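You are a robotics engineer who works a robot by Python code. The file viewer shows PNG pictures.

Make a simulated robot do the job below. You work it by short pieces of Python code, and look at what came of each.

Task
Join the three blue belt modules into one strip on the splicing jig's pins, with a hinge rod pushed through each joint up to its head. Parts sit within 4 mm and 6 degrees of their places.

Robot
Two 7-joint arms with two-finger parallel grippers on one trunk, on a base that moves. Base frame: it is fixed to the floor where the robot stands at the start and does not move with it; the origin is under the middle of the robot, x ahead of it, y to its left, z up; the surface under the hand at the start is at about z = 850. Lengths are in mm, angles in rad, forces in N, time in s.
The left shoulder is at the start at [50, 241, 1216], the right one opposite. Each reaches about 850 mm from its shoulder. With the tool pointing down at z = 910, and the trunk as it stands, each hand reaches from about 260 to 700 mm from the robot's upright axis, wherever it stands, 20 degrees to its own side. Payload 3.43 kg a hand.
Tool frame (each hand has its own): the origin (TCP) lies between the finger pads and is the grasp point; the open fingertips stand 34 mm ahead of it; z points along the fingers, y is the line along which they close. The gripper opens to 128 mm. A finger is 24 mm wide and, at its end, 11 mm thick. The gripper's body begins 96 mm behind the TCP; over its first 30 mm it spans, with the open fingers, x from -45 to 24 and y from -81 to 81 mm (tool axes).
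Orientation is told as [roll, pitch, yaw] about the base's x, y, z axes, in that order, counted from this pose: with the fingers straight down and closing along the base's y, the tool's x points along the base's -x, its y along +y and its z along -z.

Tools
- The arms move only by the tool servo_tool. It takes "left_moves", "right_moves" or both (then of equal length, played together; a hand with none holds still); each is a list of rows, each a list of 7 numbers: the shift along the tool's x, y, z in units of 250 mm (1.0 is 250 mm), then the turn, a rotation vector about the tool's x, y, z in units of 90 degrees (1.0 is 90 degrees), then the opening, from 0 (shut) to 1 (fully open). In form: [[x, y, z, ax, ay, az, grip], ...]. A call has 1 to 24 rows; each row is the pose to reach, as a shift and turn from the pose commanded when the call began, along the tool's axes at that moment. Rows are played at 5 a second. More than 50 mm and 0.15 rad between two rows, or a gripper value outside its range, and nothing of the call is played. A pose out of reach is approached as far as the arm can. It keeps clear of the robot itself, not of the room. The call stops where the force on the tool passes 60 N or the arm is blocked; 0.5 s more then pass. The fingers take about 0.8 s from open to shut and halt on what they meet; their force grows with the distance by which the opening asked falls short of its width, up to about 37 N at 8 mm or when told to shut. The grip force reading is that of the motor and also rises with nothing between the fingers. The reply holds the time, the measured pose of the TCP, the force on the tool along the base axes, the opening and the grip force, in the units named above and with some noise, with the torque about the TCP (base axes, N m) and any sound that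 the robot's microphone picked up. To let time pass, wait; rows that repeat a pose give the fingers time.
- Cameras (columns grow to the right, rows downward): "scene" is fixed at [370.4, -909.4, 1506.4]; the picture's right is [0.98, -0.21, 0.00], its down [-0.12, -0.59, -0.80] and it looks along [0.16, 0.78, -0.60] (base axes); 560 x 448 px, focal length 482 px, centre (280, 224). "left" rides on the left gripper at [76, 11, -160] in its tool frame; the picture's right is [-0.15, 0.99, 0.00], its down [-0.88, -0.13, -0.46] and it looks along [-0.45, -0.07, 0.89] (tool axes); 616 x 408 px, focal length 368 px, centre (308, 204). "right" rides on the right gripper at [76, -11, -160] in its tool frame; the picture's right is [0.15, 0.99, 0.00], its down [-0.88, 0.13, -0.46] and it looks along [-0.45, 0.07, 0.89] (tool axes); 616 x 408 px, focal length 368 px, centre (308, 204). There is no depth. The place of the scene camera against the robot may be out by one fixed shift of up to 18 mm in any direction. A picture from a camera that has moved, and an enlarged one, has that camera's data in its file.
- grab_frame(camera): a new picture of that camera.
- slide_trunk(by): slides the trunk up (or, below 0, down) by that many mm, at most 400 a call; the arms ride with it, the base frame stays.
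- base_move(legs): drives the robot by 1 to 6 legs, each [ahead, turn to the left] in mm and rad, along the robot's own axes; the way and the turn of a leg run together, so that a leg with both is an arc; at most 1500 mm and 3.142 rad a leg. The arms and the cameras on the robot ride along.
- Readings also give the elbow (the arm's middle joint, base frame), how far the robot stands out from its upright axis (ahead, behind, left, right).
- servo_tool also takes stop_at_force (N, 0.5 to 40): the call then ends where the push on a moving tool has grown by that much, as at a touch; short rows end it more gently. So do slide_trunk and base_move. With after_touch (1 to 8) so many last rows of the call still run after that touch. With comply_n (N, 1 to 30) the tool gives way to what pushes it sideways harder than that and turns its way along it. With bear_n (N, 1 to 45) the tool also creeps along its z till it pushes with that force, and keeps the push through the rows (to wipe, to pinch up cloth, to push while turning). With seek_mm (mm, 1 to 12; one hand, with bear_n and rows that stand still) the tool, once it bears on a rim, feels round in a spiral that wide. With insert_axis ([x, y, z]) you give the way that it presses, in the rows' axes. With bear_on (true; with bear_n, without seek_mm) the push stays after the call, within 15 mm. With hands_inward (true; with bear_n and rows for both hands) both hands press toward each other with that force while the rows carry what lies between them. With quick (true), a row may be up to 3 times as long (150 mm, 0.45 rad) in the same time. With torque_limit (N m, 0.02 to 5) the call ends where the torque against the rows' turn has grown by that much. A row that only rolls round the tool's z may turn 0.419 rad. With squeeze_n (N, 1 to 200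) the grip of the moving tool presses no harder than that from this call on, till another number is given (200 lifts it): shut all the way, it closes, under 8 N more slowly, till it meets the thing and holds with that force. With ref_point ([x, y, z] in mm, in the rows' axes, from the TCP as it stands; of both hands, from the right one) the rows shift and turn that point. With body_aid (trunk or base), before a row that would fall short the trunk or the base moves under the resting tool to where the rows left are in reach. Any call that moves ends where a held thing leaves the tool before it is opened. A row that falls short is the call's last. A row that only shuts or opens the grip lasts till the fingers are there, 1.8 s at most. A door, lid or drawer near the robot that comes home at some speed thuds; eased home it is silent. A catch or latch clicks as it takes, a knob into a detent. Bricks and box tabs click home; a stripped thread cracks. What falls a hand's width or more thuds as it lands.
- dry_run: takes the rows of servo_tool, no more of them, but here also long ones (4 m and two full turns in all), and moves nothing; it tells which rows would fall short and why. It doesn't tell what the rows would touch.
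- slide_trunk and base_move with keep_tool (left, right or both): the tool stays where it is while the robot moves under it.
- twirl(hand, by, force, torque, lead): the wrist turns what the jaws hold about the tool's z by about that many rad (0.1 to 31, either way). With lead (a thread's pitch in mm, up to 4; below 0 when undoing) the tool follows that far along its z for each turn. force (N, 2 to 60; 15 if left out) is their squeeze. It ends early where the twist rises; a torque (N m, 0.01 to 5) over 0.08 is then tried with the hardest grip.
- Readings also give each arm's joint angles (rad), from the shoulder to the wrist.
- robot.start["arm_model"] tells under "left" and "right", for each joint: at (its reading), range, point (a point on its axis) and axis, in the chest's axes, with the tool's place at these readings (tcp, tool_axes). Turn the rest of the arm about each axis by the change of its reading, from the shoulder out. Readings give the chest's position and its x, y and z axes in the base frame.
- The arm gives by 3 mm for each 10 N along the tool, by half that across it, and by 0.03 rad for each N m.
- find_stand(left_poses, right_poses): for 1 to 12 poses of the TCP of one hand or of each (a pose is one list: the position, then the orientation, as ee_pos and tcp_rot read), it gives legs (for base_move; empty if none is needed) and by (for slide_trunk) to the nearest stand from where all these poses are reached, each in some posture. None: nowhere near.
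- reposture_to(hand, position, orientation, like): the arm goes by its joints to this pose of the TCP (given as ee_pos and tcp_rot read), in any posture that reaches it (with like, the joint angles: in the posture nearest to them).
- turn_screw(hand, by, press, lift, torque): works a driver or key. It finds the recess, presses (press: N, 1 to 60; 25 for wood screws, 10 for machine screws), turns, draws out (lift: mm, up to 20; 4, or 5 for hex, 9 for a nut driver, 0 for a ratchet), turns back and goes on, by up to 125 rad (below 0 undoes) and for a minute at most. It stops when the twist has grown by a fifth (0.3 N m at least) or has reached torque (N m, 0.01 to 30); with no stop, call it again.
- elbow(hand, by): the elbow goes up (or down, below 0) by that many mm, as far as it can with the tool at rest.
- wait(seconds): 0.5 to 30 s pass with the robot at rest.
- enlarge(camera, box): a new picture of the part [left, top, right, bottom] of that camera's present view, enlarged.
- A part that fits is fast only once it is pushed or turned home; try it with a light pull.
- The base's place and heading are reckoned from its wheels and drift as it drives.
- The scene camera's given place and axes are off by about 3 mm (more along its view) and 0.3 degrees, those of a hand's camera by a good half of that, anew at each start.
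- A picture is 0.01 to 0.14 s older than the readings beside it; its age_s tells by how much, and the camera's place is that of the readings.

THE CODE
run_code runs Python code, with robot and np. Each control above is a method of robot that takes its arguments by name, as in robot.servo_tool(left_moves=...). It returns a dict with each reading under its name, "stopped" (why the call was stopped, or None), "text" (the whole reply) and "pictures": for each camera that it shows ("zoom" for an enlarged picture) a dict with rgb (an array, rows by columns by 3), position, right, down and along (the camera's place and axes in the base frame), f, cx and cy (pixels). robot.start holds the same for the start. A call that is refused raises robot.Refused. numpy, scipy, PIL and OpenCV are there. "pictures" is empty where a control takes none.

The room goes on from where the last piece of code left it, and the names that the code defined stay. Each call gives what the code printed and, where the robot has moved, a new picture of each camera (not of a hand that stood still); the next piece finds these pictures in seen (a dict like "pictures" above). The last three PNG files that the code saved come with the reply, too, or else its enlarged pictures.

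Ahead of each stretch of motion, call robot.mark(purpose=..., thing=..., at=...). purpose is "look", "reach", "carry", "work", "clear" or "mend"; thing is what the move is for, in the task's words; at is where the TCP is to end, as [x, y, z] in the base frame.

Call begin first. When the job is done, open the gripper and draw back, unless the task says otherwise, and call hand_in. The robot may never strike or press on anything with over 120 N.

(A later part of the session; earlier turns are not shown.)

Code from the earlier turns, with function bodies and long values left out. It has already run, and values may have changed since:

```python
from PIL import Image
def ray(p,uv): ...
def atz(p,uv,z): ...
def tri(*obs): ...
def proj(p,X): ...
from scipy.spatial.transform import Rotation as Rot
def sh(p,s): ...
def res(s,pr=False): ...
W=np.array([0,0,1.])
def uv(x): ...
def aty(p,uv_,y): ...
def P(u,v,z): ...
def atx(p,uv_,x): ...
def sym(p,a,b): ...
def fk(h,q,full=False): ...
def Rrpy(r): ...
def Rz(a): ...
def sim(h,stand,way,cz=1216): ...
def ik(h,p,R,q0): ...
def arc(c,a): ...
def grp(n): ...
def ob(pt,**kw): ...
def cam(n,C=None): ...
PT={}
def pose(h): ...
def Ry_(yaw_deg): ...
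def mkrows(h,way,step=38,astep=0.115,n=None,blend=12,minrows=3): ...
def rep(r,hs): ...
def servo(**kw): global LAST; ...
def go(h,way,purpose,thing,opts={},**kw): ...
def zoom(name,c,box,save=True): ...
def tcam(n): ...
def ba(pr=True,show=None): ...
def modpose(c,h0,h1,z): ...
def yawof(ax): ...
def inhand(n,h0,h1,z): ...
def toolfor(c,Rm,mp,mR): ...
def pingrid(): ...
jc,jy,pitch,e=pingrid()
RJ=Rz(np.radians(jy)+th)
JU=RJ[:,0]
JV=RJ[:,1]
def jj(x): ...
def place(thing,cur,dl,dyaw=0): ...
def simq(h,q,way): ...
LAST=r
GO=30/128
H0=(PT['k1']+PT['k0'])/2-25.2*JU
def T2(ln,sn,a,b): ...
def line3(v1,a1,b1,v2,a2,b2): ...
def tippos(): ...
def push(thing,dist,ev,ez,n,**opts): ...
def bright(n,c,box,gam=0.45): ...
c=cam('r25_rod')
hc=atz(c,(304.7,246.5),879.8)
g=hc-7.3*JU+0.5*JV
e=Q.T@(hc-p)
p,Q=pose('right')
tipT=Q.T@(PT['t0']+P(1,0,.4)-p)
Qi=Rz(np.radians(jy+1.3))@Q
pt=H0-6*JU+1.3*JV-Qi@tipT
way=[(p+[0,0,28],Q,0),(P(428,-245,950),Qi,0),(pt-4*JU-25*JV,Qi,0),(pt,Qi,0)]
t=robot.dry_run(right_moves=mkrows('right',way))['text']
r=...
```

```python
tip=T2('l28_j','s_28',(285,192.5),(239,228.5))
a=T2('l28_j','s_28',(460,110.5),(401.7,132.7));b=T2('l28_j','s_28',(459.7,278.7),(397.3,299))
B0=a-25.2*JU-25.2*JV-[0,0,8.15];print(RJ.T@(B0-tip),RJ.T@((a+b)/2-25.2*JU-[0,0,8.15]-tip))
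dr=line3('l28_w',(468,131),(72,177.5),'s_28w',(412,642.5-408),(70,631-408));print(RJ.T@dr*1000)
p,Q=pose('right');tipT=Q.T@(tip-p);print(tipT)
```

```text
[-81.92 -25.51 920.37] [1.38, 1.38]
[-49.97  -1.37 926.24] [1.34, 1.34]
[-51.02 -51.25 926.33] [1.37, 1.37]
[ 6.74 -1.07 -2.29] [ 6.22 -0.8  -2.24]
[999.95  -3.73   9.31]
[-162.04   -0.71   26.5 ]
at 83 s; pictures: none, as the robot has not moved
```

```python
Qi=Rot.from_rotvec(JV*0.008+W*0.003).as_matrix()@Q
r=go('right',[(B0+0.1*JV-2*JU-Qi@tipT,Qi,0)],'work','second hinge rod',opts=dict(stop_at_force=4),step=5,minrows=2)
print(RJ.T@(B0-tippos()))
zoom('l29_j','left',[290,200,392,268])
zoom('s_29','scene',[270,235,330,283])
```

```text
t 84.3 stopped None
right uv [ 440.18 -117.79  946.  ] rp [ 3. 12.] yaw -1.79 F [0.31 0.39 0.2 ] T [-0.01  0.02  0.03] gap 12.4 gf 37.2 q [1.588, 0.194, -1.702, 1.854, 1.562, -1.447, 1.042]
  > right joints allow a turn about the tool's z of: [1.92, -4.014]
chest [167.3, 38.6, 1216.6]
[2.08 1.54 0.53]
at 84 s; pictures: scene, right, l29_j.png, s_29.png
```

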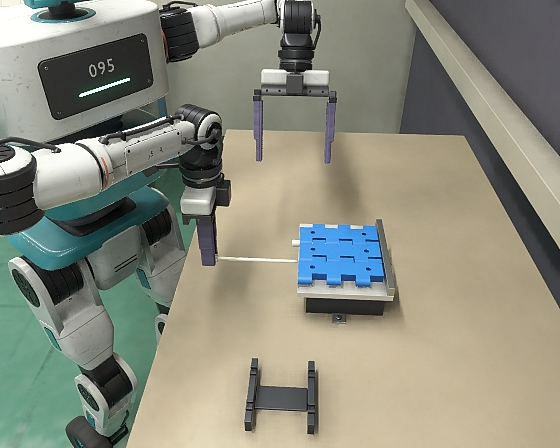

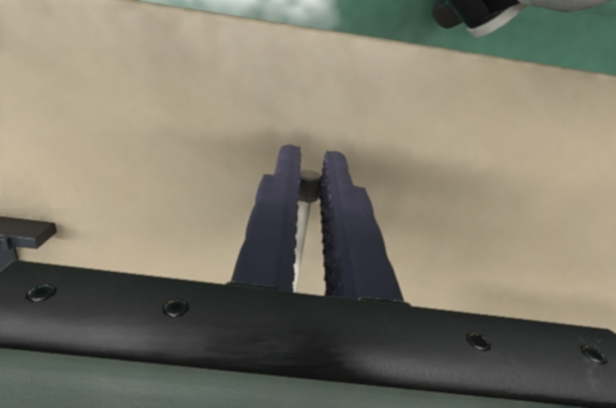

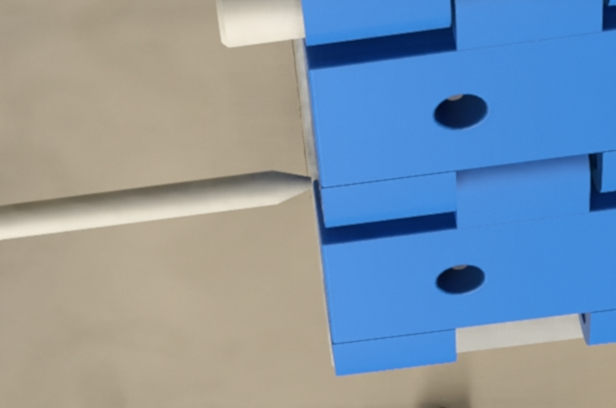

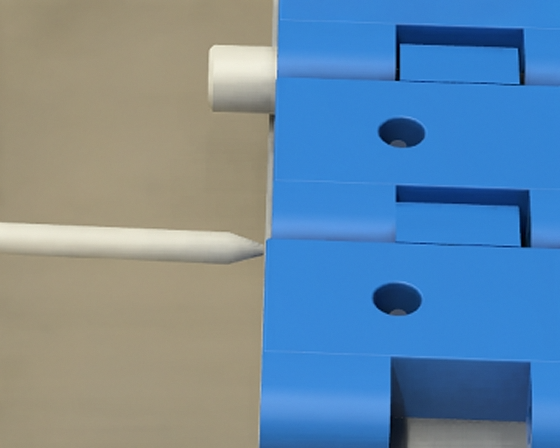

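```python
tip=T2('l29_j','s_29',(311.5,183.3),(263,249))
a=T2('l29_j','s_29',(460.7,111),(401.7,132.7));b=T2('l29_j','s_29',(460.3,279),(397.3,299))
e=RJ.T@((a+b)/2-24.7*JU-[0,0,8.15]-tip);print(e)
if np.hypot(e[1],e[2])<2.3:
    r=push('second hinge rod',14,0.5*e[1],0.3*e[2],3,stop_at_force=6)
    print(RJ.T@(B0-tippos()))
    if r['stopped'] is None:
        r=push('second hinge rod',143,0,0,24,stop_at_force=10,comply_n=3)
        print(RJ.T@(B0-tippos()))
bright('l30_j','left',[290,200,392,268],0.7)
bright('s_30','scene',[270,235,330,283],0.7)
```

```text
[-76.98 -27.74 917.18] [1.33, 1.33]
[-50.    -1.4  926.25] [1.37, 1.37]
[-51.05 -51.24 926.32] [1.39, 1.39]
[1.76 1.42 0.96]
t 85.3 stopped None
right uv [ 454.84 -118.    944.5 ] rp [ 3. 12.] yaw -1.79 F [-0.01  0.41  0.5 ] T [-0.05 -0.   -0.03] gap 12.4 gf 37.2 q [1.583, 0.164, -1.698, 1.787, 1.566, -1.45, 1.005]
  > right joints allow a turn about the tool's z of: [1.92, -4.014]
chest [167.5, 38.6, 1216.6]
[-12.58   1.38   2.03]
t 91.8 stopped stopped in row 24 (right hand): the force on the tool changed by as much as was asked; the commanded pose now lies on the row's line, as far along as the tool got
right uv [ 590.29 -119.7   945.6 ] rp [ 0. 26.] yaw -1.56 F [-4.26 -0.73  2.2 ] T [0.   0.06 0.  ] gap 12.4 gf 37.0 q [1.534, -0.192, -1.648, 1.009, 1.593, -1.515, 0.581]
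  > right joints allow a turn about the tool's z of: [2.443, -3.491]
  > stopped in row 24 (right hand): the force on the tool changed by as much as was asked; the commanded pose now lies on the row's line, as far along as the tool got
chest [166.1, 38.0, 1217.3]
[-147.62   -0.97    3.19]
at 92 s; pictures: scene, right, l30_j.png, s_30.png
```

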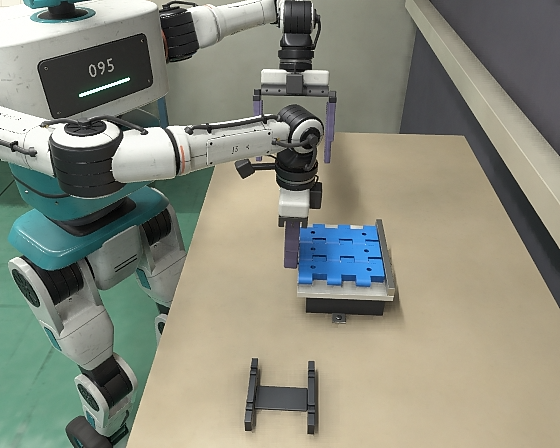

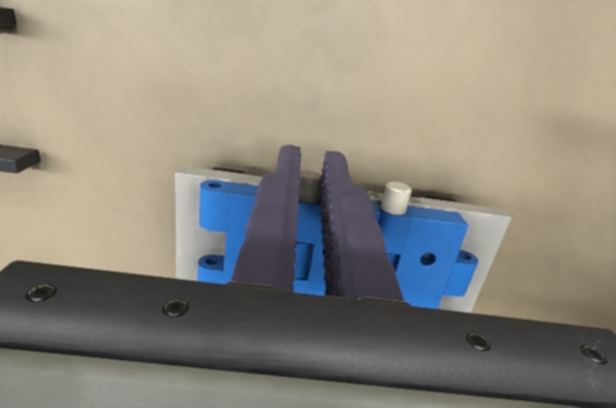

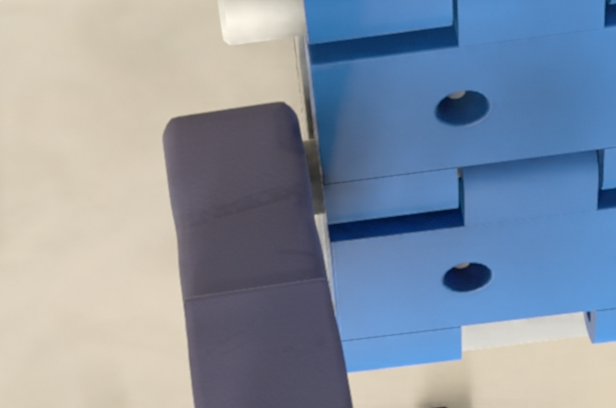

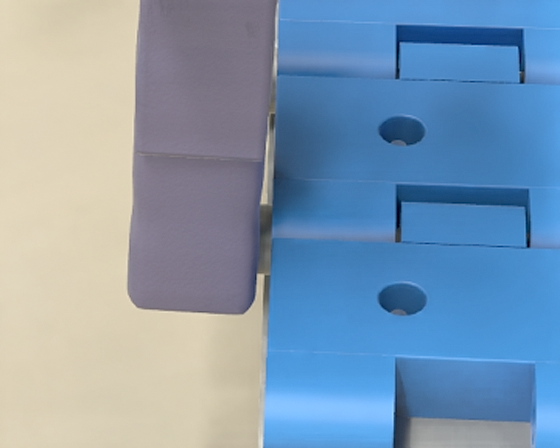

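```python
p,Q=pose('right')
way=[(p+P(-25,0,30),Q,GO),(P(480,-200,1060),Ry_(jy),1.0)]
print(robot.dry_run(right_moves=mkrows('right',way))['text'])
robot.mark(purpose='clear',thing='second hinge rod',at=[float(x) for x in way[-1][0]])
servo(right_moves=[[0,0,0,0,0,0,GO]])
if LAST['right_finger_gap']>25:
    r=go('right',way,'clear','second hinge rod')
    zoom('l31_j','left',[285,160,455,272])
    zoom('s_31','scene',[283,210,403,306])
    zoom('s_31b','scene',[278,228,338,276])
```

```text
every row is in reach
t 92.7 stopped None
right uv [ 590.13 -119.85  945.7 ] rp [ 0. 26.] yaw -1.56 F [0.35 0.61 0.2 ] T [-0.    0.01  0.  ] gap 30.2 gf 0.0 q [1.534, -0.187, -1.648, 1.018, 1.592, -1.513, 0.585]
  > left_mean force: [-0.28, 0.7, 0.11]
  > right_mean force: [0.24, 0.14, 0.06]
  > right joints allow a turn about the tool's z of: [2.443, -3.491]
chest [166.6, 37.8, 1217.3]
t 94.5 stopped None
right uv [ 481.48 -200.41 1060.  ] rp [ 0. -4.] yaw -1.50 F [-0.53  0.06 -0.2 ] T [-0.01 -0.    0.02] gap 127.8 gf 0.0 q [1.723, 0.297, -1.51, 1.644, 1.721, -1.662, 0.737]
  > right joints allow a turn about the tool's z of: [2.269, -3.665]
chest [168.0, 39.6, 1217.7]
at 95 s; pictures: scene, right, l31_j.png, s_31.png, s_31b.png
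```

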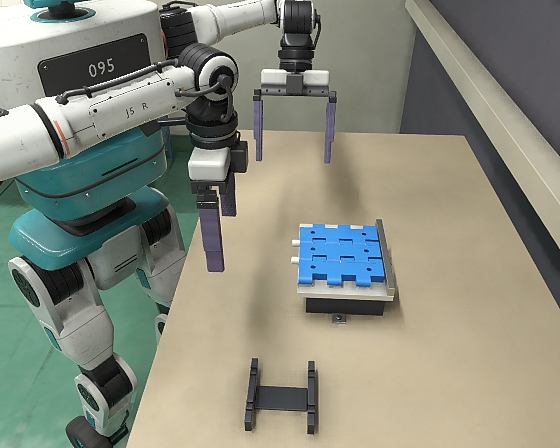

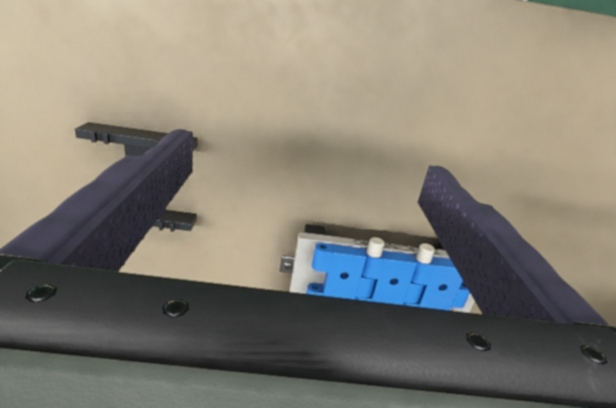

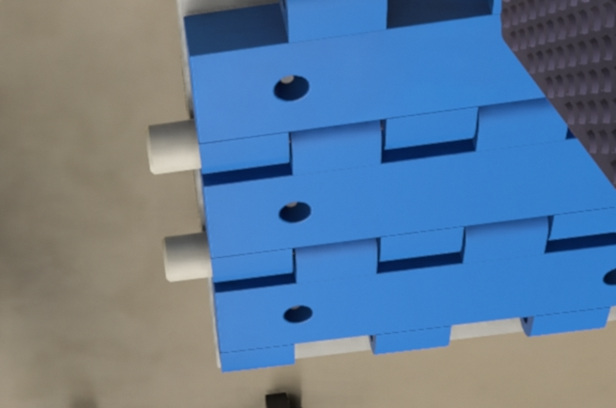

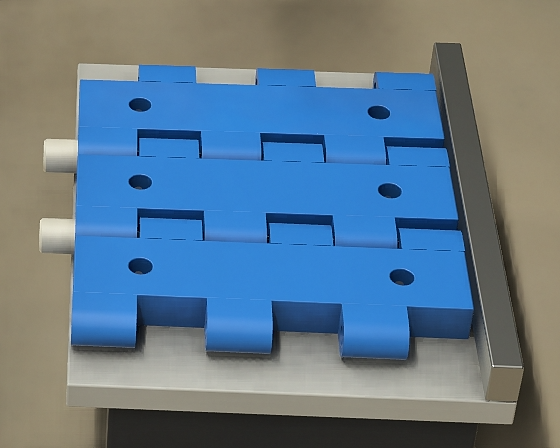

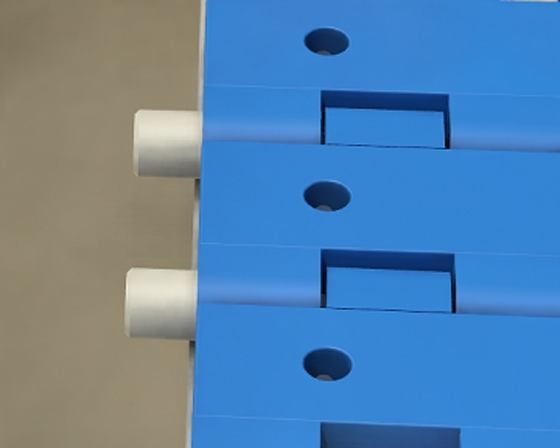

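```python
for a,b in [((291.5,88),(140,105)),((295,211.5),(140.3,182.5)),((298,313.5),(140.7,266))]: T2('l31_j','s_31',a,b)
for pp in [(379,113),(389.7,191),(402,276.5)]: print(jj(atz(cam('s_31'),pp,926.7)))
zoom('r31_j','right',[285,205,465,324]);zoom('s_rack','scene',[210,345,345,445]);
```

```text
[-49.85  49.65 926.21] [1.32, 1.32]
[-49.9   -0.83 926.05] [1.32, 1.32]
[-49.95 -50.97 926.21] [1.34, 1.34]
[ 51.16  49.65 926.7 ]
[ 50.98  -0.91 926.7 ]
[ 51.02 -51.55 926.7 ]
at 95 s; pictures: r31_j.png, s_rack.png
```

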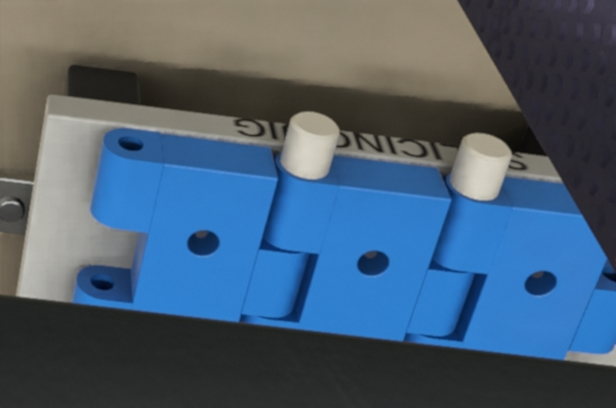

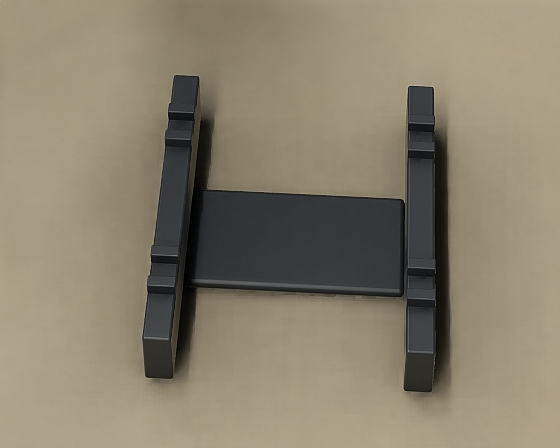

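Request:
hand_in()

```text
Handed in.
```

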